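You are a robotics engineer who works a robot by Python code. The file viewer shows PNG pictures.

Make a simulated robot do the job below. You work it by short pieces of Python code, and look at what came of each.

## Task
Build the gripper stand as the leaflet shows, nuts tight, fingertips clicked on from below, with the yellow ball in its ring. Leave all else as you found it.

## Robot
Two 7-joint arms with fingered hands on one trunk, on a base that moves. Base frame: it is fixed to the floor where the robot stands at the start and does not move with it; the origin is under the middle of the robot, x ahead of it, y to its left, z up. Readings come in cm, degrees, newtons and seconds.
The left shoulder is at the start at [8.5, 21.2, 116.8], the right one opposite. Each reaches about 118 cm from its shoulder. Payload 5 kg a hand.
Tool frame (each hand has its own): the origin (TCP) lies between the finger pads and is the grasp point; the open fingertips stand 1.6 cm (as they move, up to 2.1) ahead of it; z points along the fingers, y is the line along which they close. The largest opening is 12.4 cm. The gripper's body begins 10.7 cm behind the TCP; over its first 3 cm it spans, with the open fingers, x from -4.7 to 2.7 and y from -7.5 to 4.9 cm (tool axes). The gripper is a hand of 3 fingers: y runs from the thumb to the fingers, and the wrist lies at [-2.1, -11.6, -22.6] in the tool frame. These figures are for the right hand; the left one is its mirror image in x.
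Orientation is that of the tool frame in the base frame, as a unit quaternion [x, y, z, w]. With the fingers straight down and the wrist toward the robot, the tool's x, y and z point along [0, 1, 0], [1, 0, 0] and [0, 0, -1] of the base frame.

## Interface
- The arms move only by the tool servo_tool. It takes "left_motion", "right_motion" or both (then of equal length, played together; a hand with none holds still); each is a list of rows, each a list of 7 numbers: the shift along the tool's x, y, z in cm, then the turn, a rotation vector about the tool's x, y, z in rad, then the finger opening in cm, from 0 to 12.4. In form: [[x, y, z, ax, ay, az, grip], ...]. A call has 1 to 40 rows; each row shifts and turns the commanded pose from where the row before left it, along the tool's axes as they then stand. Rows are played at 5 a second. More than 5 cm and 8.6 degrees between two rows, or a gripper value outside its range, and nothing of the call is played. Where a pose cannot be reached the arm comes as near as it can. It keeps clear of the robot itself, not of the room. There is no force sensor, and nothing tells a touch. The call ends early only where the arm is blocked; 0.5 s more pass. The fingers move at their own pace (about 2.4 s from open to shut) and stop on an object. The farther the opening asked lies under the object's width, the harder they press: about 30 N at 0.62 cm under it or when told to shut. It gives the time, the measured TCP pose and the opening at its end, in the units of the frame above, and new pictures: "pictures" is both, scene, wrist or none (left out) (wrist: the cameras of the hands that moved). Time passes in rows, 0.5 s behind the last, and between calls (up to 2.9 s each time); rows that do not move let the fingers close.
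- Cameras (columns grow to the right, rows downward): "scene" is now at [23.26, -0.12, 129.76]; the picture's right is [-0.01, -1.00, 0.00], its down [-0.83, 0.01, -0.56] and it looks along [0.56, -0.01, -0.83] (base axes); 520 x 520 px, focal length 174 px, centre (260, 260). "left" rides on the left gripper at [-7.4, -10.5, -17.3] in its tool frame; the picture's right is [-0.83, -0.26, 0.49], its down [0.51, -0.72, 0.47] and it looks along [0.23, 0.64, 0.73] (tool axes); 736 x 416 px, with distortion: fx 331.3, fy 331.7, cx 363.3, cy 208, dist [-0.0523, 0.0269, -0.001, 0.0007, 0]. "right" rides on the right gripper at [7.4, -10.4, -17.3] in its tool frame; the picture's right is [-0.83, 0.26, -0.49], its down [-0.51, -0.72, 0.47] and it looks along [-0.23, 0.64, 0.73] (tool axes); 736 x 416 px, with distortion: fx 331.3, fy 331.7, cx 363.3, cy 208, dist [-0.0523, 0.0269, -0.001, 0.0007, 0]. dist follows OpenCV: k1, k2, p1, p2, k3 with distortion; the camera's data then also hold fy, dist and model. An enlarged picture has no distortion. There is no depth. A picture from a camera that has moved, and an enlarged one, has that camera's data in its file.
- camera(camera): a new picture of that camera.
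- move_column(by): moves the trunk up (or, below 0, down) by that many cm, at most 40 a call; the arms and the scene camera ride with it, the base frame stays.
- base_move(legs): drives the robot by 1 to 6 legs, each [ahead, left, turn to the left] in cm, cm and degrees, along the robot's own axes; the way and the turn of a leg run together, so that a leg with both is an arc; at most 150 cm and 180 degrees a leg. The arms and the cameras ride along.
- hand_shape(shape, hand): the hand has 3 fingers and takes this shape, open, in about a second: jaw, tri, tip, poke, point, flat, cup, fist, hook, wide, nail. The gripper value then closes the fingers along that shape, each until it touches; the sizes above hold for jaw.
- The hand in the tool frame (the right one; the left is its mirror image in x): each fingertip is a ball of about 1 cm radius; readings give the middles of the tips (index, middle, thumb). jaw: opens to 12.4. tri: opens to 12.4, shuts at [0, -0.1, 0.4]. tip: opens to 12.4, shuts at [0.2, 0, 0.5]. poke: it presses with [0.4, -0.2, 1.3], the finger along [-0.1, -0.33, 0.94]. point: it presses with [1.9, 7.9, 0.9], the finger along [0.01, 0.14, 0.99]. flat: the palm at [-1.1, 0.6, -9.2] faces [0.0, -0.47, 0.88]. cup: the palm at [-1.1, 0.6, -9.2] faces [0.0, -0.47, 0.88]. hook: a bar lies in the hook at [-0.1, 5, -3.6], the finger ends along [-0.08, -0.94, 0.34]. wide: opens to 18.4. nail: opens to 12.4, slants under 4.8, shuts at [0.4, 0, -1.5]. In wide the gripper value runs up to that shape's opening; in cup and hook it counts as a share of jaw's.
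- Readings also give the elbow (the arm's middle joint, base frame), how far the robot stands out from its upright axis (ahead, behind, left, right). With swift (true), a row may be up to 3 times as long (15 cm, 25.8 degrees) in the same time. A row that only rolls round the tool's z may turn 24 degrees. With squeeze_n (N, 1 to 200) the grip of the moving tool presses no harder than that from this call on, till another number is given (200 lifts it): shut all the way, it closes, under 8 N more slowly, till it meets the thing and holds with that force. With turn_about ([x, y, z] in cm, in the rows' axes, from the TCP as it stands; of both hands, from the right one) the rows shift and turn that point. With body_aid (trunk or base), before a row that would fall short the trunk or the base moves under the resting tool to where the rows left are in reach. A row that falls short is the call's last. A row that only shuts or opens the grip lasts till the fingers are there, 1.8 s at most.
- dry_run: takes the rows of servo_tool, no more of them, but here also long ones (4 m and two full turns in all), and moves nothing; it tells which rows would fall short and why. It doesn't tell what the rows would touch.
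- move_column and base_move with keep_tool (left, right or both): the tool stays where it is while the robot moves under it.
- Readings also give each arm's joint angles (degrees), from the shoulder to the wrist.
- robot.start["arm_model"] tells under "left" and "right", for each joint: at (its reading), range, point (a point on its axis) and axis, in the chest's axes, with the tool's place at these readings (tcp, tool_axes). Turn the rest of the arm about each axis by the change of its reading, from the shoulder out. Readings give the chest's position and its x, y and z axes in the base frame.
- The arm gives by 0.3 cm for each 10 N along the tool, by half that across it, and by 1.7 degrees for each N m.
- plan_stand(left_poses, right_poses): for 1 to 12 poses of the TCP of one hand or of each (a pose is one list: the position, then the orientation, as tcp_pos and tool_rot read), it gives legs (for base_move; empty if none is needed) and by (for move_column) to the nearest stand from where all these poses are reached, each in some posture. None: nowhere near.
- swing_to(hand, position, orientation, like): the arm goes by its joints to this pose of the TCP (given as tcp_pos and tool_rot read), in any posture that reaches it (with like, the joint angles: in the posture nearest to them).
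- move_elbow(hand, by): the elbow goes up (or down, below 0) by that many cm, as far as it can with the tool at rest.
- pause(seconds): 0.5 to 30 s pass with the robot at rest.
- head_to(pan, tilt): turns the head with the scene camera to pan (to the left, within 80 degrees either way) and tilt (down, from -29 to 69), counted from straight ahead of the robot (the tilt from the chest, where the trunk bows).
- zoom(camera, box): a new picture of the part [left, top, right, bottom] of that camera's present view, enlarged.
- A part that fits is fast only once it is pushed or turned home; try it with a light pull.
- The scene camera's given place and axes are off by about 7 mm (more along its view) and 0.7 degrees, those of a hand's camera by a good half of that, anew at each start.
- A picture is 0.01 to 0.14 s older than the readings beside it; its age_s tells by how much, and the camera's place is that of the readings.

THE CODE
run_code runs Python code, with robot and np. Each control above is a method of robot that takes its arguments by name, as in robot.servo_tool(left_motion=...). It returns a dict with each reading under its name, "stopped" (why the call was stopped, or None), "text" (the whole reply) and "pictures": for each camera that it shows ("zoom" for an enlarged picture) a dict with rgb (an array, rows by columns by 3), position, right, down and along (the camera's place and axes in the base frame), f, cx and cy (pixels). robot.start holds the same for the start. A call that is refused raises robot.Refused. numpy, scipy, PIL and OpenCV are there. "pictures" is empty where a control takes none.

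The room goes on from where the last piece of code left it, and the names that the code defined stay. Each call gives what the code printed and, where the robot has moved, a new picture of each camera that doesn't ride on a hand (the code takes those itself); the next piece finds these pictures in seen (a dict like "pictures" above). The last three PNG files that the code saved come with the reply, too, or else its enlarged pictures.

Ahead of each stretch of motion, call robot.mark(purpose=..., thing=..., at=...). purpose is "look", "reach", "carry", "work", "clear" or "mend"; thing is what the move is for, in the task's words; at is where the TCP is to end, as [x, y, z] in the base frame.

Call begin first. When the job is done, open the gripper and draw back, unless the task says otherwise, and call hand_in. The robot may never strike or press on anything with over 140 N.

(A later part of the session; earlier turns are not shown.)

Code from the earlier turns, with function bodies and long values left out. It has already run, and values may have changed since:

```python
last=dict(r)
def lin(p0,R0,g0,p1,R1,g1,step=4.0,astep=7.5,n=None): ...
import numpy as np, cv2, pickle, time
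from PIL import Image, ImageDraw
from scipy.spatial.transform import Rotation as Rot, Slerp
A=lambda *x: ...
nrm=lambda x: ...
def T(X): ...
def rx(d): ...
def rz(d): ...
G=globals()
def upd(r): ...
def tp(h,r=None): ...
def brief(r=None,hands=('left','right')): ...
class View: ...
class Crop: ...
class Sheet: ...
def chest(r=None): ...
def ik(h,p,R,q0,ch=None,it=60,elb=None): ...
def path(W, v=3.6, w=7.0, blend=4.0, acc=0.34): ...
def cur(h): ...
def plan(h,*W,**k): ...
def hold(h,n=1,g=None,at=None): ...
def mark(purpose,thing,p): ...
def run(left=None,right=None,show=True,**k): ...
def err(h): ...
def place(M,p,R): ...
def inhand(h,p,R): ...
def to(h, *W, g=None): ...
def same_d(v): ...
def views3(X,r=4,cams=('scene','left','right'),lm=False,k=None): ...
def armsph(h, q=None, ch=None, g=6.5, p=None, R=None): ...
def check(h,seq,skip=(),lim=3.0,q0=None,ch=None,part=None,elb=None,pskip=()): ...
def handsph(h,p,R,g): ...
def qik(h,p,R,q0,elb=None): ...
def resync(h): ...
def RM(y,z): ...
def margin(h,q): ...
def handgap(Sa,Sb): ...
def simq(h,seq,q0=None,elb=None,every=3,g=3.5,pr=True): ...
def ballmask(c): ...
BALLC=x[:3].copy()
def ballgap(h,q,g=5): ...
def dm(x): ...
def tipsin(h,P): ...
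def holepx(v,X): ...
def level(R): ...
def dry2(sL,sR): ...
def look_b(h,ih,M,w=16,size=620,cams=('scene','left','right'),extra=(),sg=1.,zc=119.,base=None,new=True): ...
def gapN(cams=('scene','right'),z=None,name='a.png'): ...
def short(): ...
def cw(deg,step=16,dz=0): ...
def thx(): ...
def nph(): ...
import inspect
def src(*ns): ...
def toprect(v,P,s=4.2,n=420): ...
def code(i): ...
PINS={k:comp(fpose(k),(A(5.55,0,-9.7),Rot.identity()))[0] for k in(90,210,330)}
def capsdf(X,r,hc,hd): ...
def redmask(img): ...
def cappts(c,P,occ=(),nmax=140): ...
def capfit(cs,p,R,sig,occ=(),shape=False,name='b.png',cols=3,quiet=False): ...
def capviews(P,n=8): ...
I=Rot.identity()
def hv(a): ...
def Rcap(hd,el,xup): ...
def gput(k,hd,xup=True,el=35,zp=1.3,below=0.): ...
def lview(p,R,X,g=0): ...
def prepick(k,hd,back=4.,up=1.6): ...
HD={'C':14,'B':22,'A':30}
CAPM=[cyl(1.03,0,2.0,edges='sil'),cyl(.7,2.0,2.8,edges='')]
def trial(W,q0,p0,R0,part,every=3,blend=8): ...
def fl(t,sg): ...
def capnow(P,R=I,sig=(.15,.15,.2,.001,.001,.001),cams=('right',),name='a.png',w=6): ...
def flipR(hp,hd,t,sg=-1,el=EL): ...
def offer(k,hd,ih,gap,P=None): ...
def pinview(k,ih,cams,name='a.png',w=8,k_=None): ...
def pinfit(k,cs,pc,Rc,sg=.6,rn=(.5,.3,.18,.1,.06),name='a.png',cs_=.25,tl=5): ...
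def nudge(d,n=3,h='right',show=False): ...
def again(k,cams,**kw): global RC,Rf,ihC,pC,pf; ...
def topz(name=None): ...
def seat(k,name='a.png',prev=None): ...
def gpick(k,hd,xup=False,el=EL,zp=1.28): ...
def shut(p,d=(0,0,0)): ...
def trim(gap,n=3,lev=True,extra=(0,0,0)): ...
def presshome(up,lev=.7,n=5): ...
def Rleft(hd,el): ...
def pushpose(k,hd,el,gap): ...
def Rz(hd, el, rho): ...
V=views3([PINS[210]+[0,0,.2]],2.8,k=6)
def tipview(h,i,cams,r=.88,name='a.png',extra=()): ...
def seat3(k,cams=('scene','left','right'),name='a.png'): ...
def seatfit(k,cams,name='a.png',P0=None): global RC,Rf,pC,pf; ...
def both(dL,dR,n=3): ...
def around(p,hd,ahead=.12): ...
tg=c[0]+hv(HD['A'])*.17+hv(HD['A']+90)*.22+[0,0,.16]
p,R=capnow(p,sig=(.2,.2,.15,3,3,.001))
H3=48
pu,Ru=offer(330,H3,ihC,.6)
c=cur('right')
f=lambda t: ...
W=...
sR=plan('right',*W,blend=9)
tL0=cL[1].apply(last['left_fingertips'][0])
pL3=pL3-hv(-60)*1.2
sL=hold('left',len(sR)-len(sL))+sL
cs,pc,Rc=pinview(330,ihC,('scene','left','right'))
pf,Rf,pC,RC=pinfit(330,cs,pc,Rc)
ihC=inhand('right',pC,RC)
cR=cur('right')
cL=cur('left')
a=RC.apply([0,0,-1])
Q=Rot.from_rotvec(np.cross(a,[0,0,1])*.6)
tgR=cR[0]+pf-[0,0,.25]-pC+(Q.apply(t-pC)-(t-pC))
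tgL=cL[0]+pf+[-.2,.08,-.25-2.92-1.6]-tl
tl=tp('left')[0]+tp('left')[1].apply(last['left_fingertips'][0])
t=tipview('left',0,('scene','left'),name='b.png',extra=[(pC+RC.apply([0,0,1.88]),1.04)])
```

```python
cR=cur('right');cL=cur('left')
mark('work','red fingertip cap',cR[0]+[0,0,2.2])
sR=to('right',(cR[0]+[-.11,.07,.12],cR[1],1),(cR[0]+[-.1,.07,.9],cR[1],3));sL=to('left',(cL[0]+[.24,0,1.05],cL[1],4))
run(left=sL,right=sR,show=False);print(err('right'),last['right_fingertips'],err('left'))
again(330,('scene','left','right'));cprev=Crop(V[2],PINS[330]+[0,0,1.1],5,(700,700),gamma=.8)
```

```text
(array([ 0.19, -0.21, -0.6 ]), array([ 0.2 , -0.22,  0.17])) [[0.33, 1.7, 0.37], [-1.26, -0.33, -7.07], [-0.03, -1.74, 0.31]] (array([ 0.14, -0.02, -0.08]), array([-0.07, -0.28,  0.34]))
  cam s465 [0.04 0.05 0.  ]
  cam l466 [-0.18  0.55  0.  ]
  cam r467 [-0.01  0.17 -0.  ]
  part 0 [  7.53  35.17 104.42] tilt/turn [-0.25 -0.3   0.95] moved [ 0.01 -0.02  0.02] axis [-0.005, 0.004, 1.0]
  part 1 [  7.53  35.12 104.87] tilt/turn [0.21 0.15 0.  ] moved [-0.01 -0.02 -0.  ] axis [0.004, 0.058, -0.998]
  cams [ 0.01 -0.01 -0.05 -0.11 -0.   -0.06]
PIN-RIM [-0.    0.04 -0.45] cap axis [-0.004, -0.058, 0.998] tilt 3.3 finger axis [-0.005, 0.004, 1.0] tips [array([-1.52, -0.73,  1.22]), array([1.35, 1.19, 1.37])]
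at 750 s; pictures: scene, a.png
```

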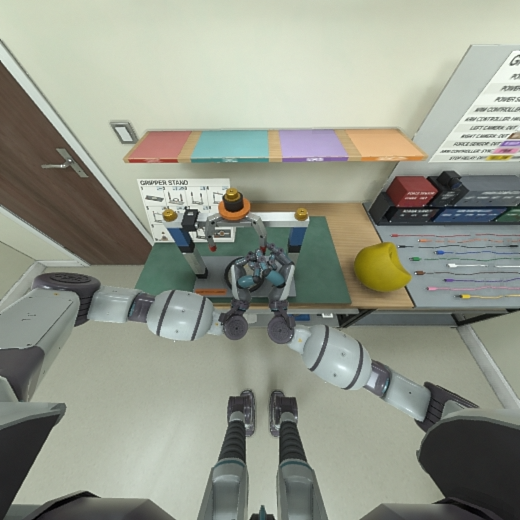

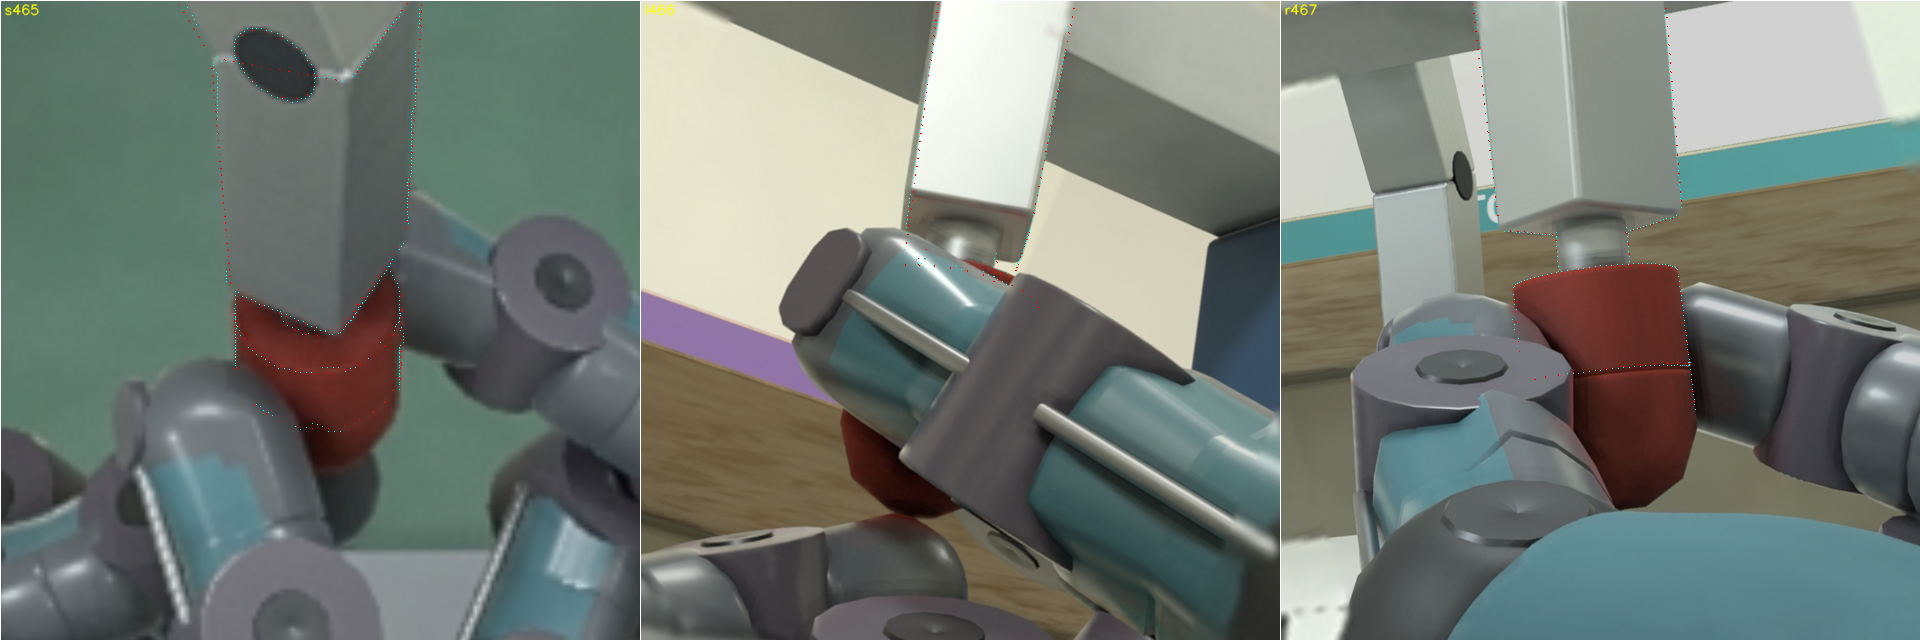

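```python
both((0,.22,1.9),(0,.22,1.35),5);cprev=seat(330,prev=cprev);vs2=topz()
```

```text
R [ 0.13  0.01 -0.79] [-0.14 -0.04  0.14] [[0.26, 1.69, 0.42], [-0.03, -1.74, 0.31]] L [ 0.15  0.06 -0.57] [-0.06 -0.1   0.28] [-0.54, -0.01, 0.36] 
  part 0 [ -0.5   40.4  112.47] tilt/turn [0.01 0.37 0.  ] moved [ 0.    0.6  -0.43] axis [0.006, -0.0, 1.0]
  cams [-0. -0.]
at 752 s; pictures: scene, a.png, b.png
```

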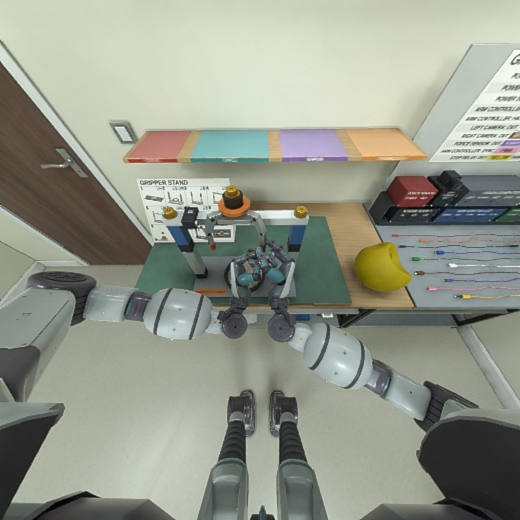

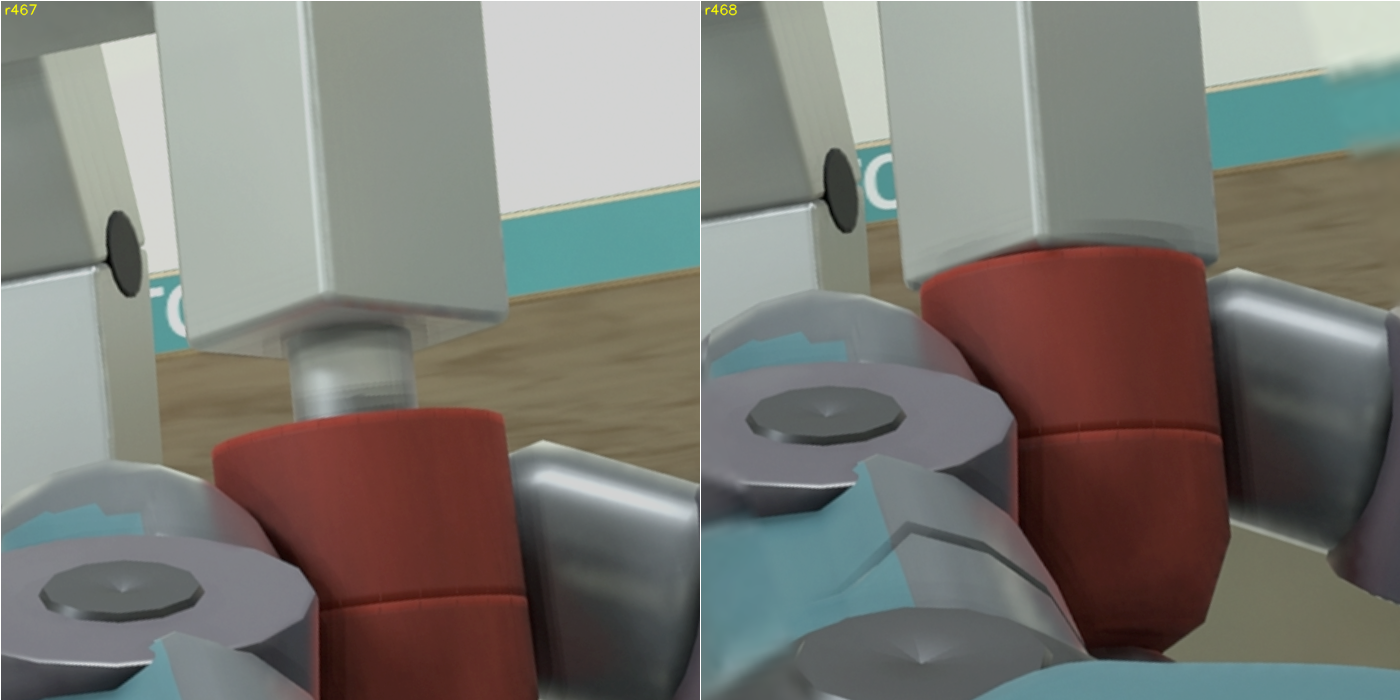

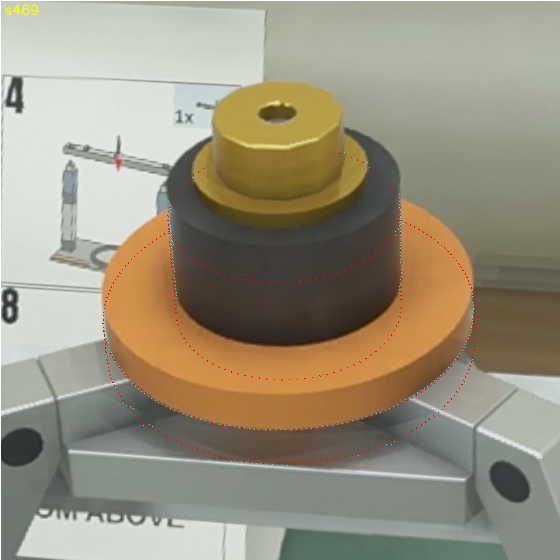

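```python
both((0,-.22,-2.0),(0,-.22,-.98),4);cprev=seat(330,prev=cprev);vs2=topz()
```

```text
R [ 0.16 -0.2  -0.26] [ 0.35 -0.32  0.17] [[0.26, 1.6, 0.34], [0.09, -1.85, 0.33]] L [ 0.11  0.14 -0.18] [ 0.02 -0.23  0.28] [-0.47, 0.1, 0.43] 
  part 0 [ -0.5   39.79 112.94] tilt/turn [ 0. -0.  0.] moved [-0.   -0.01  0.04] axis [-0.0, -0.0, 1.0]
  cams [-0.  0.]
at 753 s; pictures: scene, a.png, b.png
```

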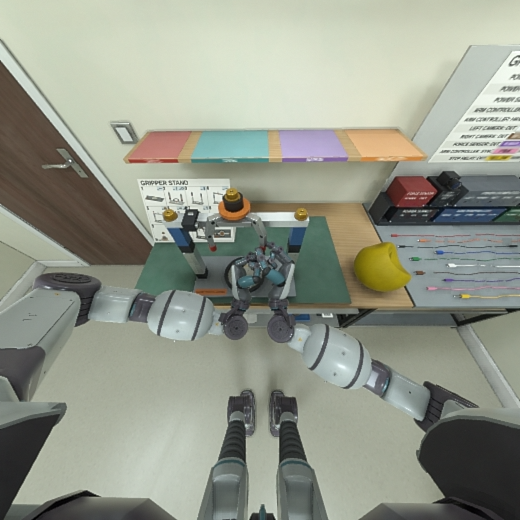

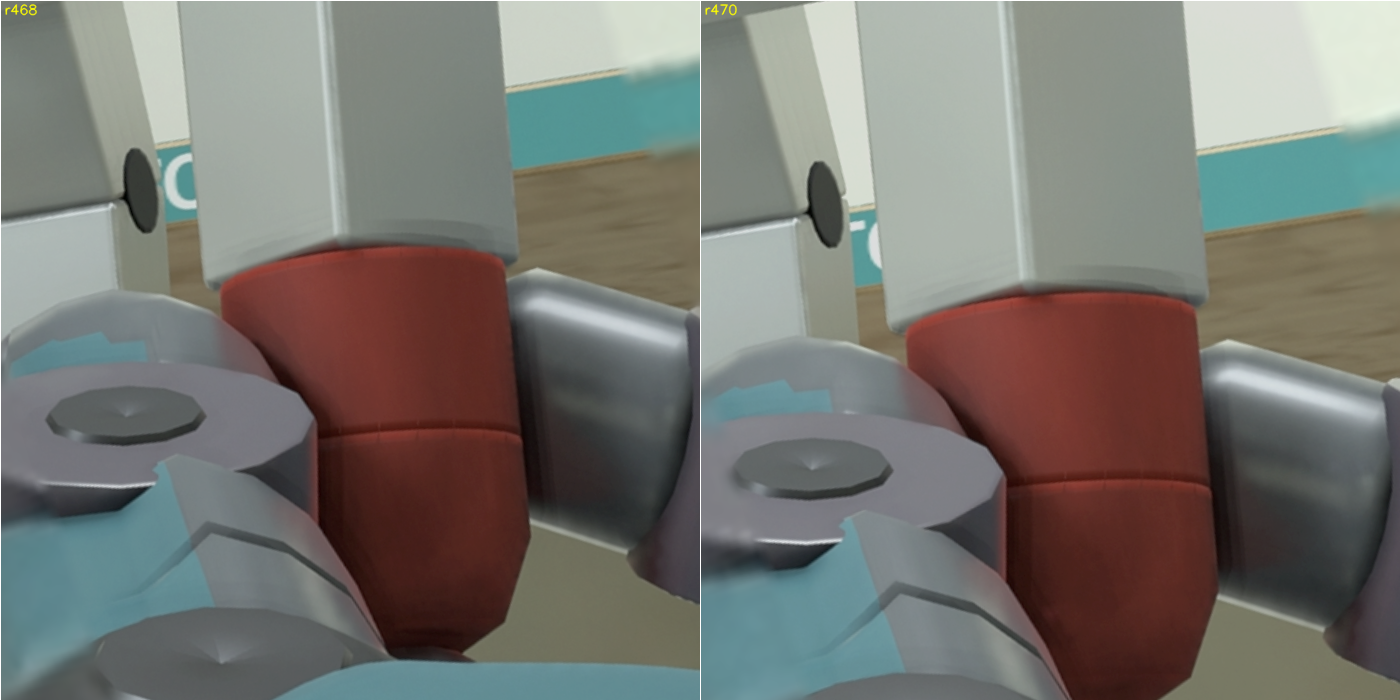

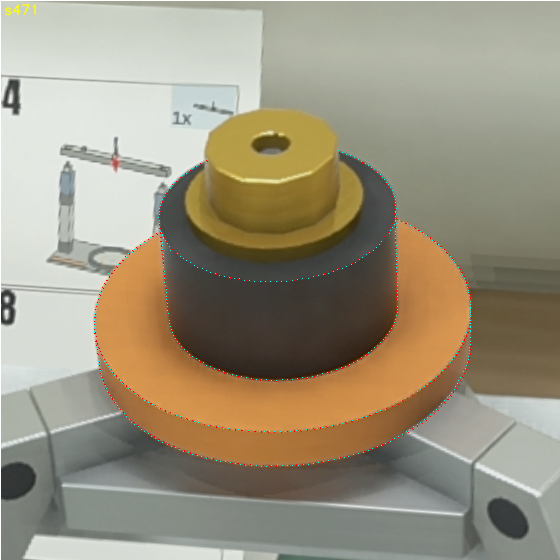

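```python
c=cur('right');OBST['cap330']=place(CAPM,PINS[330]+[0,0,1.18],rx(180))
s0=[(c[0]+[0,0,.25],c[1],3.7),(c[0]+[0,0,.25],c[1],3.7)]
sR=s0+path([s0[-1],(c[0]-hv(H3)*3.5+[0,0,-.8],c[1],3.7,.6),(c[0]+[3.6,-6,-2],c[1],3.7)],blend=3);check('right',sR,lim=4)
mark('clear','red fingertip cap',sR[-1][0]);run(right=sR)
V=views3([PINS[k]+[0,0,.6] for k in PINS],2.5,cams=('left','right'),k=6)
sh=Sheet([Crop(v,PINS[k]+[0,0,.6],6,(450,450),gamma=.8) for v in V for k in PINS],3,'a.png')
vs=View('scene');same_d(vs);vs.look([BALLC],15);Sheet([Crop(vs,BALLC,32,(900,900),gamma=.8)],1,'b.png')
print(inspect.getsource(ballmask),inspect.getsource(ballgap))
```

```text
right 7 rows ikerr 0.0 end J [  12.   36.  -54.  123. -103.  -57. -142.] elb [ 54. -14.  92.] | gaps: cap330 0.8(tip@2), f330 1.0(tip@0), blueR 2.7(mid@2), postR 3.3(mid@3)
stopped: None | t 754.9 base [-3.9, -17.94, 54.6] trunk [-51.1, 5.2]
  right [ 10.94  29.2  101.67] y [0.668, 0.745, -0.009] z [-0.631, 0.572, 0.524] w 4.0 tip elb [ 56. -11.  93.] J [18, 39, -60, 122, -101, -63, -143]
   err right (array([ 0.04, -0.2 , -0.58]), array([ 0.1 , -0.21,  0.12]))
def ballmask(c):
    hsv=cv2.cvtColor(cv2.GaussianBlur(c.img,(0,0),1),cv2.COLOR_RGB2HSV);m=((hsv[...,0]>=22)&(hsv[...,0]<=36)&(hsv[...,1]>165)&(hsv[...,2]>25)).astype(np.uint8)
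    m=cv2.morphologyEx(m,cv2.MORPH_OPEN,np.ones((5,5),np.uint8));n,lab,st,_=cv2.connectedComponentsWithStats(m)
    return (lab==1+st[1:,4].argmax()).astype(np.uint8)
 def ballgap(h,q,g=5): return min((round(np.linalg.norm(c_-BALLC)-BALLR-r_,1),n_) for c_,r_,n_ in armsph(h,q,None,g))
at 755 s; pictures: scene, a.png, b.png
```

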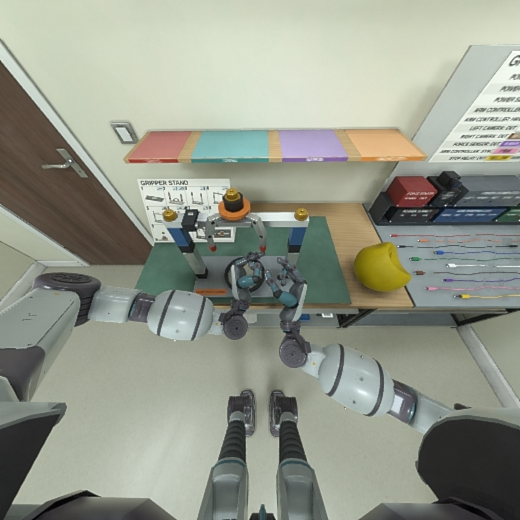

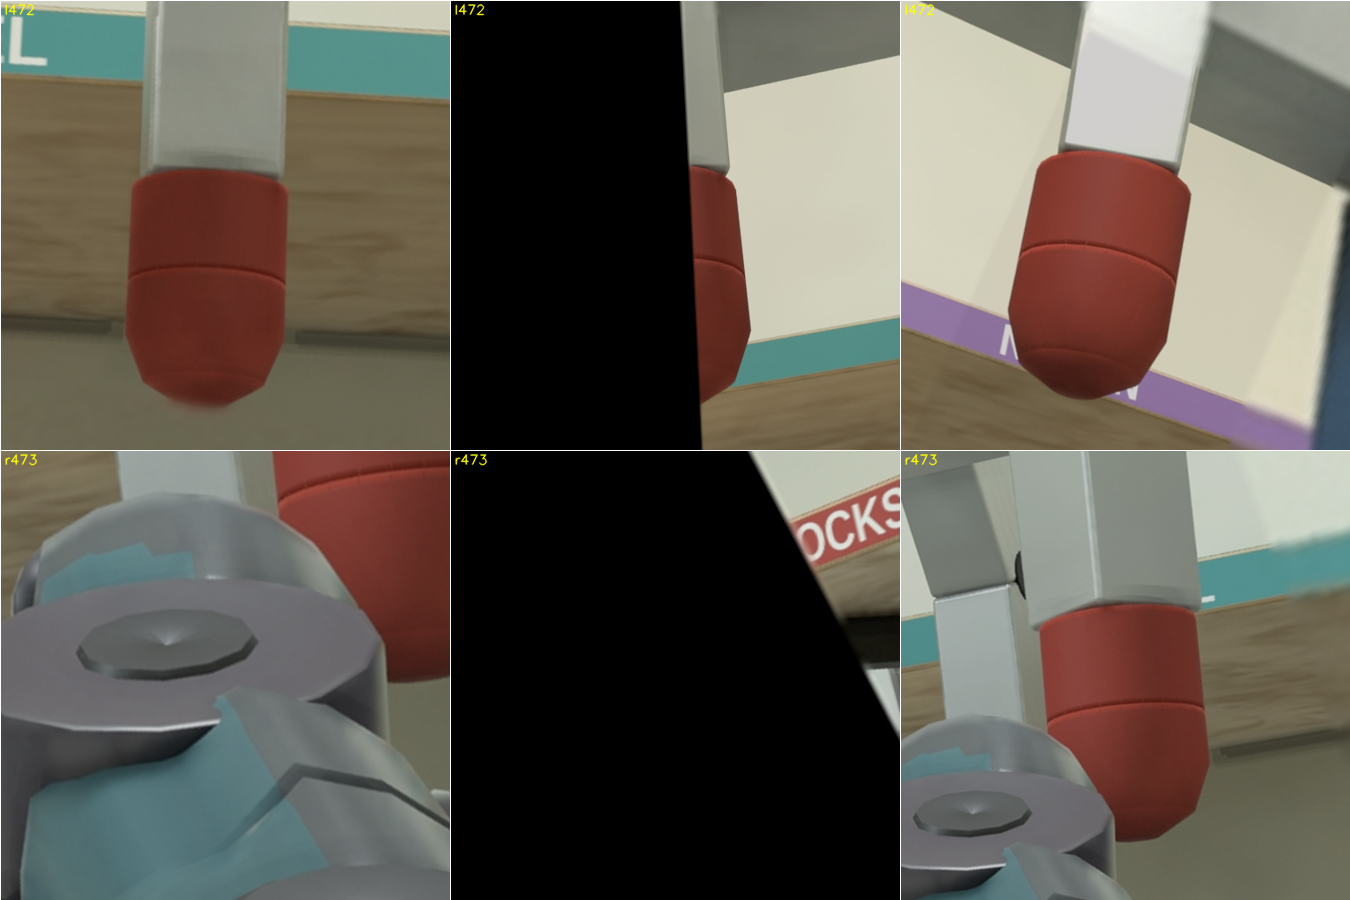

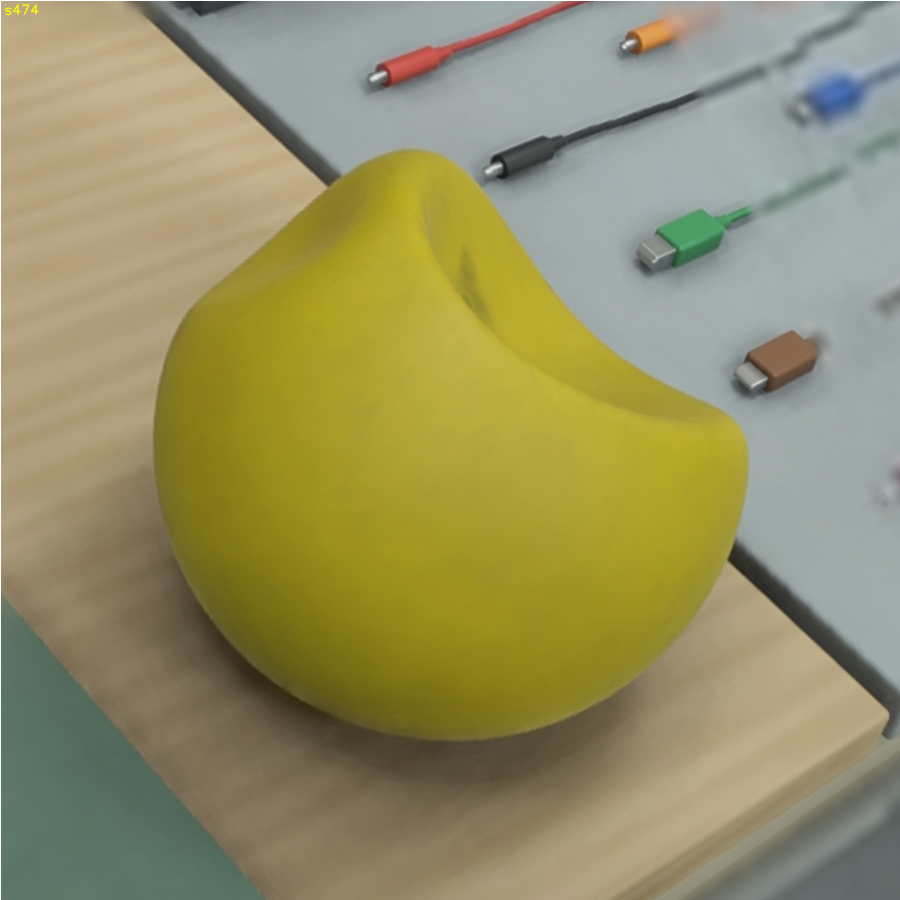

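```python
cand=[]
for k,v in VIEWS.items():
    try:
        o,R=v.pose();cc=R.inv().apply(BALLC-o)
        if cc[2]<12: continue
        nn=cc[:2]/cc[2]
        if (nn**2).sum()>1.6: continue
        q=v.n2p(nn)
        if not(15<q[0]<v.W-15 and 15<q[1]<v.H-15): continue
        c=Crop(v,BALLC,30,(150,150));m=ballmask(c);a=m.sum()/25
        if a>170: cand.append((k,o,a,np.linalg.norm(BALLC-o)))
    except Exception as e: pass
sel=[]
for k,o,a,d in sorted(cand,key=lambda t:-t[2]):
    u_=nrm(o-BALLC)
    if all(u_@nrm(o2-BALLC)<np.cos(np.radians(9)) for _,o2,_,_ in sel): sel.append((k,o,a,d))
print(len(cand),len(sel))
for k,o,a,d in sel: u_=nrm(o-BALLC);print(k,o.round(0),int(a),int(d),'az %.0f el %.0f'%(np.degrees(np.arctan2(u_[1],u_[0])),np.degrees(np.arcsin(u_[2]))))
cs=[Crop(k,BALLC,30,(320,320),gamma=.8,up=(0,0,1)) for k,_,_,_ in sel[:24]];sh=Sheet(cs,6,'a.png')
```

```text
186 5
l187 [-26.  60. 102.] 308 87 az 167 el 12
l175 [ -7.  27. 131.] 299 81 az -168 el 35
s474 [  7.   0. 148.] 295 90 az -142 el 44
l135 [  9.  31. 135.] 295 71 az -169 el 46
l145 [ 12.  47. 135.] 290 68 az 171 el 48
at 755 s; pictures: a.png
```

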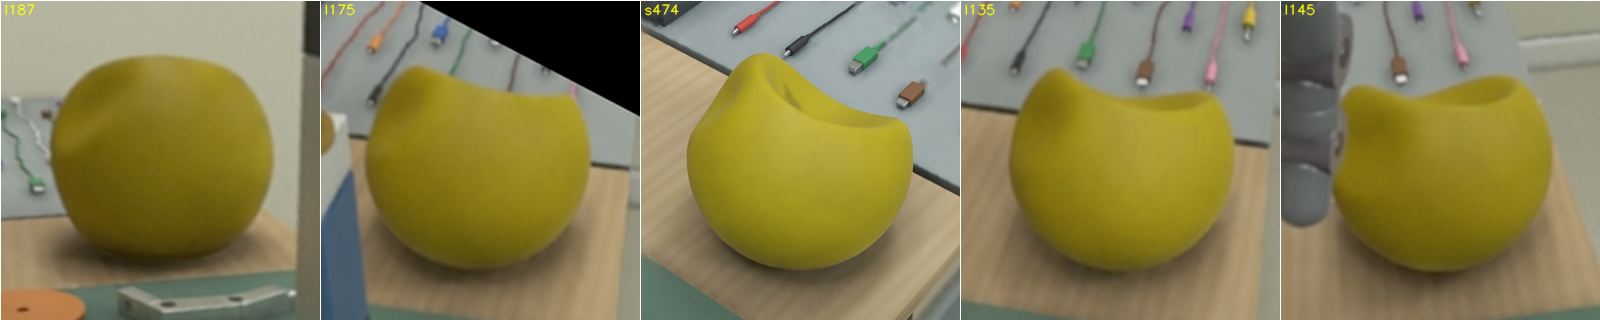

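```python
PP=A(-1.1,.6,-9.2);FF=A(0,.882,.471);NN=A(0,-.471,.882)
def ballhand(h,C,hd,pit,tau=6,gap=0,s=10.,d=1.1,toe=0,r=10.3):
    sg=1 if h=='right' else -1;n=hv(hd+sg*(90+toe))*np.cos(np.radians(tau))+A(0,0,np.sin(np.radians(tau)))
    f=hv(hd+sg*toe)*np.cos(np.radians(pit))-A(0,0,np.sin(np.radians(pit)));f=nrm(f-n*(f@n))
    R=RM(.882*f-.471*n,.471*f+.882*n);Ct=PP*[0,1,1]+FF*s+NN*d+[-.35*sg,0,0]
    return A(C)-n*(r+gap)-R.apply(Ct),R
RING=A(-.52,39.7,BALLC[2]+2.2)
def carry(hd0,pit,**k):
    W=[(BALLC,hd0),(BALLC+[-1,-1,4.5],hd0),(A(44,28,89.3),hd0*.8),(A(22,23.5,89.3),hd0*.4),(A(4,24.5,89.3),0),(A(-.5,31,89.3),0),(RING+[0,0,2.6],0),(RING,0)]
    s=path([(p,rz(a),0) for p,a in W],v=3.0,blend=6)
    return {h:[(*ballhand(h,p,np.degrees(R.as_rotvec()[2]),pit,**k),12.4) for p,R,_ in s] for h in('left','right')}
def simc(h,seq,q,ch,every=5,pr=True):
    out=[]
    for i,(p,R,_) in enumerate(seq):
        q,e,P=ik(h,p,R,q,ch,it=14);out.append(q)
        if pr and (i%every==0 or i==len(seq)-1): print('  ',h,i,p.round(0),q.round(0).astype(int).tolist(),'m',int(margin(h,q)),'e %.1f'%e,'elb',P[3].round(0),'wr',P[5].round(0))
    return np.array(out)
cp,cR_=chest();print(last['stands out'],last['left_joint angles'],last['right_joint angles'])
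for off in((0,0,0),(15,-10,0)):
  for pit in(24,):
    ch=(cp+A(off),cR_);S=carry(-18,pit);print('==',off,pit,len(S['left']))
    for h in S:
        q=A(last[h+'_joint angles']);c=cur(h);pre=ballhand(h,BALLC+[0,0,3],-18,pit,gap=3.5)
        s1=path([(c[0]+A(off),c[1],0),(*pre,0),S[h][0]]);q=simc(h,s1,q,ch,pr=False)[-1]
        Q=simc(h,S[h],q,ch);print('   max step',np.abs(np.diff(Q,axis=0)).max(0).round(0))
```

```text
[56.3, 26.0, 57.7, 57.9] [68.2, 39.3, -112.8, 114.7, -81.1, -88.6, -131.9] [17.6, 39.1, -60.4, 122.5, -101.0, -63.1, -142.7]
== (0, 0, 0) 24 29
   left 0 [53. 36. 88.] [86, -6, -121, 90, -18, -57, -144] m 16 e 0.0 elb [ -6.  31. 113.] wr [32. 22. 93.]
   left 5 [44. 28. 92.] [89, 0, -124, 110, -18, -73, -145] m 22 e 0.0 elb [-11.  32. 116.] wr [25. 13. 97.]
   left 10 [32. 22. 92.] [84, 12, -129, 126, -28, -84, -148] m 17 e 0.0 elb [-21.  30. 112.] wr [13.  5. 97.]
   left 15 [17. 19. 92.] [74, 33, -128, 137, -44, -82, -156] m 7 e 0.0 elb [-38.  21. 108.] wr [ 0.  1. 97.]
   left 20 [ 3. 19. 92.] [61, 59, -118, 141, -57, -66, -155] m 3 e 0.0 elb [-53.   5. 112.] wr [-12.  -0.  97.]
   left 25 [-4. 31. 92.] [64, 68, -106, 133, -51, -48, -148] m 10 e 0.0 elb [-57.   2. 117.] wr [-19.  11.  97.]
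   left 28 [-4. 34. 89.] [66, 65, -106, 128, -51, -46, -144] m 16 e 0.0 elb [-56.   5. 116.] wr [-19.  14.  94.]
   max step [3. 5. 3. 5. 3. 4. 2.]
   right 0 [59. 34. 88.] [4, 91, -47, 107, -86, -41, -90] m 36 e 0.0 elb [ 76. -11. 131.] wr [67. 10. 93.]
   right 5 [51. 26. 92.] [1, 98, -53, 123, -80, -52, -102] m 20 e 0.0 elb [ 76. -10. 136.] wr [60.  3. 97.]
   right 10 [38. 20. 92.] [-1, 91, -56, 134, -77, -54, -122] m 9 e 0.0 elb [ 76. -11. 130.] wr [49. -2. 97.]
   right 15 [24. 18. 92.] [5, 76, -61, 141, -68, -50, -148] m 3 e 0.0 elb [ 74. -14. 118.] wr [36. -4. 97.]
   right 20 [10. 19. 92.] [46, 58, -101, 141, -55, -63, -162] m 3 e 0.0 elb [ 67.  -0. 108.] wr [24. -1. 97.]
   right 25 [ 3. 31. 92.] [76, 43, -119, 132, -38, -70, -153] m 12 e 0.0 elb [ 59.  18. 112.] wr [18. 11. 97.]
   right 28 [ 3. 34. 89.] [78, 41, -119, 126, -38, -67, -148] m 17 e 0.0 elb [ 58.  19. 112.] wr [18. 14. 94.]
   max step [11.  5. 11.  4.  4.  5.  5.]
== (15, -10, 0) 24 29
   left 0 [53. 36. 88.] [90, 11, -121, 95, -27, -46, -139] m 26 e 0.0 elb [ -5.  22. 116.] wr [32. 22. 93.]
   left 5 [44. 28. 92.] [92, 21, -124, 115, -27, -57, -143] m 23 e 0.0 elb [-13.  21. 118.] wr [25. 13. 97.]
   left 10 [32. 22. 92.] [86, 38, -124, 128, -37, -60, -148] m 15 e 0.0 elb [-26.  13. 116.] wr [13.  5. 97.]
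   left 15 [17. 19. 92.] [74, 61, -117, 134, -50, -50, -148] m 10 e 0.0 elb [-39.  -2. 117.] wr [ 0.  1. 97.]
   left 20 [ 3. 19. 92.] [60, 79, -102, 132, -63, -39, -135] m 12 e 0.0 elb [-45. -14. 123.] wr [-12.  -0.  97.]
   left 25 [-4. 31. 92.] [60, 78, -89, 119, -66, -25, -123] m 24 e 0.0 elb [-45. -13. 123.] wr [-19.  11.  97.]
   left 28 [-4. 34. 89.] [59, 74, -87, 113, -68, -24, -120] m 31 e 0.0 elb [-44. -11. 120.] wr [-19.  14.  94.]
   max step [3. 5. 3. 5. 3. 3. 4.]
   right 0 [59. 34. 88.] [31, 76, -60, 113, -56, -32, -129] m 31 e 0.0 elb [ 89. -18. 119.] wr [67. 10. 93.]
   right 5 [51. 26. 92.] [35, 79, -70, 128, -51, -43, -138] m 16 e 0.0 elb [ 90. -18. 121.] wr [60.  3. 97.]
   right 10 [38. 20. 92.] [44, 70, -87, 136, -49, -55, -151] m 8 e 0.0 elb [ 87. -14. 115.] wr [49. -2. 97.]
   right 15 [24. 18. 92.] [65, 51, -111, 136, -44, -72, -156] m 7 e 0.0 elb [ 79.   0. 110.] wr [36. -4. 97.]
   right 20 [10. 19. 92.] [78, 29, -121, 129, -33, -83, -152] m 14 e 0.0 elb [ 64.  14. 110.] wr [24. -1. 97.]
   right 25 [ 3. 31. 92.] [89, 19, -121, 115, -21, -74, -144] m 25 e 0.0 elb [ 56.  21. 116.] wr [18. 11. 97.]
   right 28 [ 3. 34. 89.] [88, 19, -121, 109, -22, -68, -142] m 25 e 0.0 elb [ 56.  20. 115.] wr [18. 14. 94.]
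   max step [4. 5. 5. 4. 3. 4. 3.]
at 755 s; pictures: none, as the robot has not moved
```

```python
def carry(hd0,pit,C0=None,RG=None,vv=24.5,**k):
    C0=BALLC if C0 is None else C0;RG=RING if RG is None else RG;zc=RG[2]+2.5
    W=[(C0,hd0),(C0+[-1,-1,4.2],hd0),(A(42,28.5,zc),hd0*.8),(A(24,vv,zc),hd0*.4),(A(5,vv+.5,zc),0),(A(RG[0],31,zc),0),(RG+[0,0,2.4],0),(RG,0)]
    s=path([(p,rz(a),0) for p,a in W],v=3.0,blend=6);G['ballpath']=[x[0] for x in s]
    return {h:[(*ballhand(h,p,np.degrees(R.as_rotvec()[2]),pit,**k),12.4) for p,R,_ in s] for h in('left','right')}
for off in((0,-17,0),(10,-17,0)):
  for pit in(18,):
    ch=(cp+A(off),cR_);S=carry(-18,pit);print('==',off,pit,len(S['left']))
    for h in S:
        q=A(last[h+'_joint angles']);c=cur(h);pre=ballhand(h,BALLC+[0,0,3],-18,pit,gap=3.5)
        s1=path([(c[0]+A(off),c[1],0),(*pre,0),S[h][0]]);q=simc(h,s1,q,ch,every=8,pr=True)[-1];print()
        Q=simc(h,S[h],q,ch,every=7);print('   max step',np.abs(np.diff(Q,axis=0)).max(0).round(0),'min margin',min(margin(h,x) for x in Q).round(0),'min|J6|',np.abs(Q[:,5]).min().round(0))
```

```text
== (0, -17, 0) 18 28
   left 0 [  8.  19. 100.] [63, 40, -106, 115, -83, -82, -133] m 29 e 0.0 elb [-42.  -2. 105.] wr [-2. -0. 86.]
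   left 8 [32. 29. 94.] [71, 20, -103, 98, -56, -57, -143] m 28 e 0.0 elb [-27.   7. 104.] wr [15. 11. 89.]
   left 16 [53. 36. 87.] [83, -6, -114, 67, -31, -38, -139] m 16 e 0.0 elb [ -5.  13. 111.] wr [32. 21. 90.]

   left 0 [53. 36. 87.] [83, -6, -114, 67, -31, -38, -139] m 16 e 0.0 elb [ -6.  13. 111.] wr [32. 21. 90.]
   left 7 [38. 25. 91.] [89, 10, -121, 102, -28, -59, -142] m 25 e 0.0 elb [-19.  15. 116.] wr [19.  9. 94.]
   left 14 [19. 19. 91.] [83, 33, -122, 121, -39, -67, -147] m 23 e 0.0 elb [-37.   8. 114.] wr [ 2.  1. 94.]
   left 21 [-1. 22. 91.] [74, 58, -111, 124, -51, -52, -143] m 19 e 0.0 elb [-53.  -7. 116.] wr [-16.   1.  94.]
   left 27 [-4. 34. 88.] [75, 55, -105, 108, -52, -39, -134] m 35 e 0.0 elb [-51.  -4. 116.] wr [-19.  13.  91.]
   max step [2. 4. 2. 6. 3. 4. 2.] min margin 17.0 min|J6| 38.0
   right 0 [ 12.  13. 102.] [17, 40, -58, 124, -100, -61, -143] m 20 e 0.0 elb [ 57. -29.  94.] wr [18. -8. 89.]
   right 8 [36. 22. 96.] [15, 67, -47, 118, -81, -51, -123] m 25 e 0.0 elb [ 71. -28. 111.] wr [43. -1. 90.]
   right 16 [61. 33. 89.] [26, 77, -48, 92, -97, -25, -86] m 52 e 0.0 elb [ 74. -25. 119.] wr [69.  9. 91.]
   right 18 [59. 34. 87.] [27, 74, -48, 91, -94, -24, -91] m 52 e 0.0 elb [ 74. -25. 117.] wr [67. 10. 90.]

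   right 0 [59. 34. 87.] [27, 74, -48, 91, -93, -24, -91] m 52 e 0.0 elb [ 74. -25. 117.] wr [67. 10. 90.]
   right 7 [45. 23. 91.] [20, 80, -52, 116, -70, -36, -120] m 28 e 0.0 elb [ 75. -27. 122.] wr [54. -0. 94.]
   right 14 [25. 19. 91.] [35, 69, -70, 127, -57, -42, -147] m 17 e 0.0 elb [ 72. -23. 114.] wr [38. -3. 94.]
   right 21 [ 6. 22. 91.] [73, 47, -110, 123, -43, -59, -151] m 21 e 0.0 elb [ 61.  -1. 112.] wr [21.  1. 94.]
   right 27 [ 3. 34. 88.] [83, 37, -114, 107, -39, -54, -141] m 31 e 0.0 elb [ 55.   6. 114.] wr [18. 13. 91.]
   max step [6. 4. 7. 5. 6. 3. 6.] min margin 17.0 min|J6| 24.0
== (10, -17, 0) 18 28
   left 0 [ 18.  19. 100.] [63, 41, -106, 115, -83, -82, -133] m 29 e 0.0 elb [-32.  -3. 105.] wr [ 8. -0. 86.]
   left 8 [39. 31. 93.] [74, 23, -104, 99, -53, -52, -142] m 30 e 0.0 elb [-20.   8. 107.] wr [21. 13. 90.]
   left 14 [53. 36. 87.] [85, 5, -115, 80, -35, -40, -137] m 28 e 0.0 elb [ -5.  14. 113.] wr [32. 21. 90.]

   left 0 [53. 36. 87.] [85, 5, -115, 80, -35, -40, -137] m 28 e 0.0 elb [ -5.  14. 113.] wr [32. 21. 90.]
   left 7 [38. 25. 91.] [88, 22, -121, 109, -35, -56, -143] m 25 e 0.0 elb [-19.  13. 116.] wr [19.  9. 94.]
   left 14 [19. 19. 91.] [79, 48, -117, 124, -48, -56, -146] m 19 e 0.0 elb [-37.  -0. 115.] wr [ 2.  1. 94.]
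   left 21 [-1. 22. 91.] [66, 70, -102, 122, -62, -40, -133] m 21 e 0.0 elb [-48. -15. 119.] wr [-16.   1.  94.]
   left 27 [-4. 34. 88.] [66, 64, -93, 106, -66, -29, -123] m 38 e 0.0 elb [-45. -11. 116.] wr [-19.  13.  91.]
   max step [2. 4. 3. 5. 2. 3. 3.] min margin 18.0 min|J6| 29.0
   right 0 [ 22.  13. 102.] [17, 40, -58, 123, -100, -61, -143] m 20 e 0.0 elb [ 67. -29.  94.] wr [28. -8. 89.]
   right 8 [44. 24. 95.] [19, 65, -49, 118, -76, -49, -129] m 25 e 0.0 elb [ 81. -27. 110.] wr [51. -0. 90.]
   right 16 [59. 34. 87.] [31, 71, -54, 100, -69, -27, -119] m 43 e 0.0 elb [ 83. -23. 115.] wr [67. 10. 90.]

   right 0 [59. 34. 87.] [32, 71, -55, 100, -69, -27, -119] m 43 e 0.0 elb [ 83. -23. 115.] wr [67. 10. 90.]
   right 7 [45. 23. 91.] [37, 74, -70, 122, -56, -43, -138] m 22 e 0.0 elb [ 83. -23. 118.] wr [54. -0. 94.]
   right 14 [25. 19. 91.] [59, 59, -99, 128, -50, -58, -152] m 15 e 0.0 elb [ 77. -12. 111.] wr [38. -3. 94.]
   right 21 [ 6. 22. 91.] [81, 31, -118, 119, -36, -71, -149] m 22 e 0.0 elb [ 61.   7. 112.] wr [21.  1. 94.]
   right 27 [ 3. 34. 88.] [85, 24, -118, 103, -32, -61, -141] m 29 e 0.0 elb [ 55.  11. 114.] wr [18. 13. 91.]
   max step [4. 4. 5. 4. 4. 3. 4.] min margin 16.0 min|J6| 27.0
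at 755 s; pictures: none, as the robot has not moved
```

```python
print('robot in T',T(A(*last['robot x, y, heading'][:2],0)))
hits=[]
for k,v in VIEWS.items():
    o,R=v.pose();n=0
    for X in ([10,-60,0],[10,-60,50],[10,-60,100],[-25,-55,30],[45,-55,30],[10,-90,30],[70,-40,90],[-50,-40,90]):
        cc=R.inv().apply(A(X)-o)
        if cc[2]>10:
            nn=cc[:2]/cc[2]
            if (nn**2).sum()<(1.7 if v.cam!='scene' else 5):
                q=v.n2p(nn);n+=(0<q[0]<v.W and 0<q[1]<v.H)
    if n>=3: hits.append((n,k,o.round(0).tolist(),R.apply([0,0,1]).round(1).tolist()))
hits.sort(reverse=True);print(len(hits));pick=[]
for h_ in hits:
    if all(np.linalg.norm(A(h_[2])-A(p_[2]))>12 for p_ in pick): pick.append(h_)
for h_ in pick[:6]: print(h_)
ims=[]
for n,k,_,_ in pick[:6]:
    v=VIEWS[k];im=v.p['rgb'].copy();o,R=v.pose()
    for X,col in [((x,y,0),(255,0,0)) for x in(-20,0,20,40) for y in(-40,-50,-60)]:
        cc=R.inv().apply(A(X)-o)
        if cc[2]>10 and ((cc[:2]/cc[2])**2).sum()<2: q=v.px(A(X))[0];cv2.circle(im,(int(q[0]),int(q[1])),3,col,-1)
    ims.append(cv2.resize(im,(736,416)))
while len(ims)%2: ims.append(0*ims[0])
Image.fromarray(np.concatenate([np.concatenate(ims[i:i+2],1) for i in range(0,len(ims),2)],0)).save('a.png')
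```

```text
robot in T [  7.15 -16.91   0.  ]
15
(np.int64(7), 'r102', [23.0, 53.0, 132.0], [-0.1, -0.7, -0.7])
(np.int64(7), 'l129', [-26.0, 51.0, 132.0], [0.2, -0.7, -0.7])
(np.int64(3), 'l354', [-13.0, 37.0, 143.0], [0.7, -0.0, -0.7])
at 755 s; pictures: a.png
```

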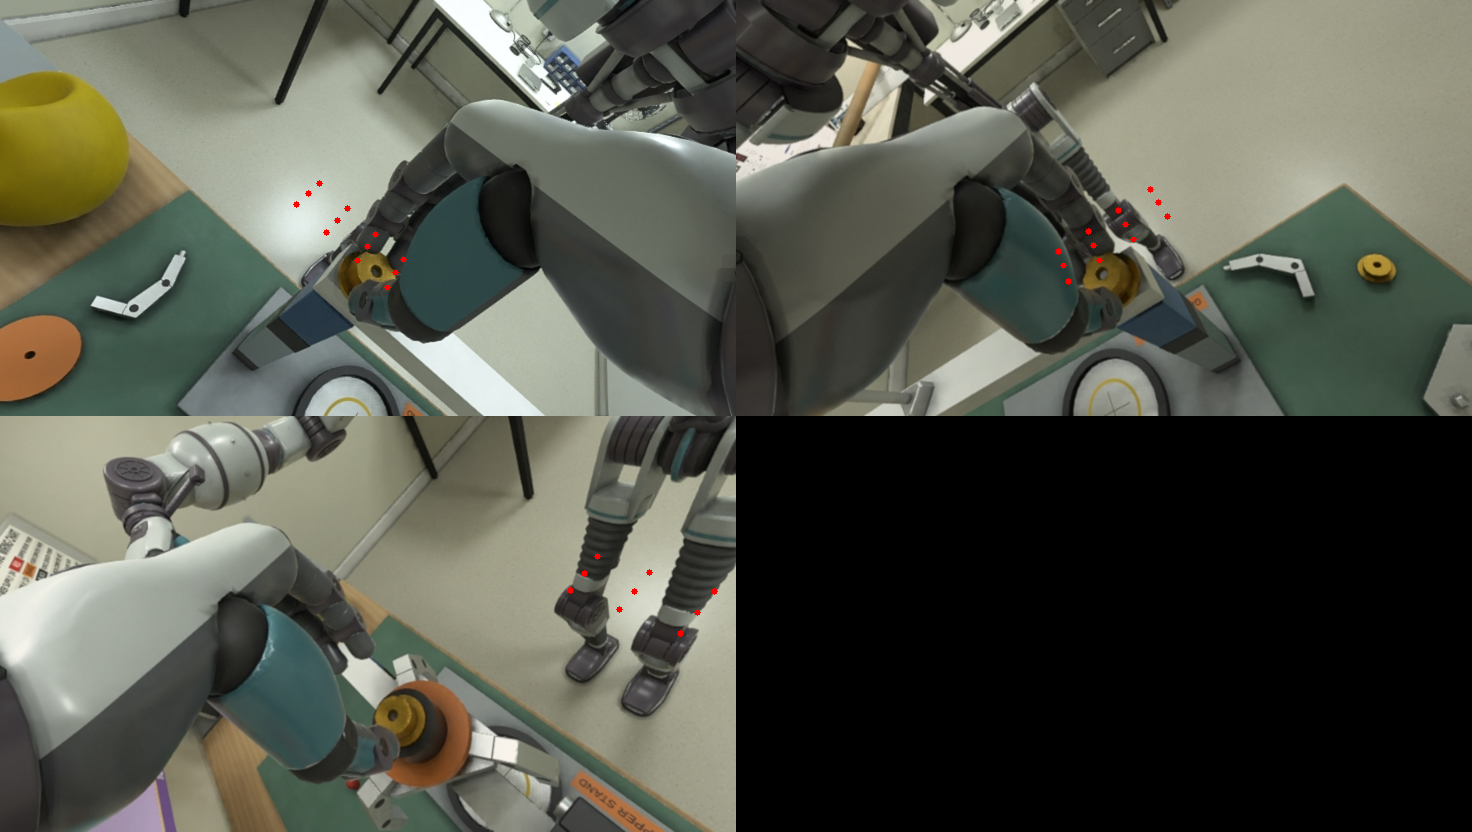

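```python
cL=cur('left');sL=plan('left',(cL[0]+[-1.5,-2.5,-3.2],cL[1],0))
mark('clear','red fingertip cap',sL[-1][0]);run(left=sL,show=False)
mark('reach','yellow ball',tp('right')[0]+[6,-17,0])
r=upd(robot.base_move(legs=[[-17,-6,0]]));print(r['stopped']);CMD.clear();brief()
if not r['stopped']:
    for h in('left','right'):
        upd(robot.hand_shape(shape='flat',hand=h));GRIP[h]=12.4;print(h,last[h+'_fingertips'],last[h+'_width'])
    for h in('left','right'): resync(h)
    brief();print(last['text'])
    V=views3([tp('left')[0]+tp('left')[1].apply([0,6,-6]),tp('right')[0]+tp('right')[1].apply([0,6,-6])],13,cams=('scene',))
    Sheet([Crop(V[0],tp(h)[0]+tp(h)[1].apply([0,3,-8]),36,(750,750),gamma=.8) for h in('left','right')],2,'a.png')
    Image.fromarray(np.concatenate([View('left').p['rgb'],View('right').p['rgb']],1)).save('b.png')
```

```text
None
stopped: None | t 758.1 base [-8.75, -35.44, 54.9] trunk [-51.2, 5.2]
  left [11.77 15.12 96.86] y [-0.506, 0.862, 0.002] z [0.731, 0.428, 0.531] w 0.0 poke elb [-36.  -2. 106.] J [66, 40, -115, 113, -84, -91, -130]
  right [ 16.95  11.6  101.72] y [0.667, 0.745, -0.008] z [-0.631, 0.571, 0.525] w 4.0 tip elb [ 62. -28.  94.] J [18, 39, -60, 122, -101, -63, -143]
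left [[-1.51, 11.35, -2.44], [1.53, 12.39, -1.57], [-5.49, 6.6, -5.72]] 11.92
right [[1.37, 11.29, -2.39], [-1.49, 12.27, -1.57], [5.73, 6.54, -5.71]] 11.92
aim - measured [-0.03 -0.02  0.08]
aim - measured [-0.06  0.17  0.04]
stopped: None | t 759.9 base [-8.75, -35.46, 54.9] trunk [-51.2, 5.2]
  left [11.67 15.2  96.82] y [-0.506, 0.863, -0.001] z [0.731, 0.429, 0.531] w 11.92 flat elb [-36.  -2. 106.] J [66, 40, -115, 113, -84, -91, -130]
  right [ 16.93  11.63 101.62] y [0.667, 0.745, -0.01] z [-0.631, 0.571, 0.525] w 11.92 flat elb [ 62. -29.  93.] J [18, 39, -60, 122, -101, -63, -142]
clock: 759.9
left_tcp_pos: [18.3, 5.69, 96.82]
left_tool_rot: [0.02, 0.484, -0.037, 0.874]
left_width: 11.92
left_shape: flat
left_fingertips: [[-1.58, 11.84, -3.04], [1.53, 13.07, -2.37], [-5.29, 6.89, -5.87]]
left_joint angles: [65.6, 39.8, -115.0, 112.9, -84.5, -91.0, -130.2]
left_elbow: [-30.63, 19.34, 105.66]
right_tcp_pos: [20.54, -0.26, 101.62]
right_tool_rot: [-0.307, -0.379, -0.542, 0.685]
right_width: 11.92
right_shape: flat
right_fingertips: [[1.37, 11.29, -2.39], [-1.49, 12.27, -1.57], [5.73, 6.54, -5.71]]
right_joint angles: [17.6, 39.1, -60.4, 122.5, -101.1, -63.1, -142.5]
right_elbow: [34.3, -59.19, 93.22]
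trunk travel left (down, up): [-51.2, 5.2]
robot x, y, heading: [-8.75, -35.46, 54.9]
stands out: [61.6, 26.0, 58.1, 57.9]
chest position: [-7.7, -33.65, 133.16]
chest axes: [[0.5504, 0.7778, -0.3034], [-0.8163, 0.5777, 0.0001], [0.1753, 0.2476, 0.9529]]
head pan, tilt: [0.1, 56.0]
at 760 s; pictures: scene, a.png, b.png
```

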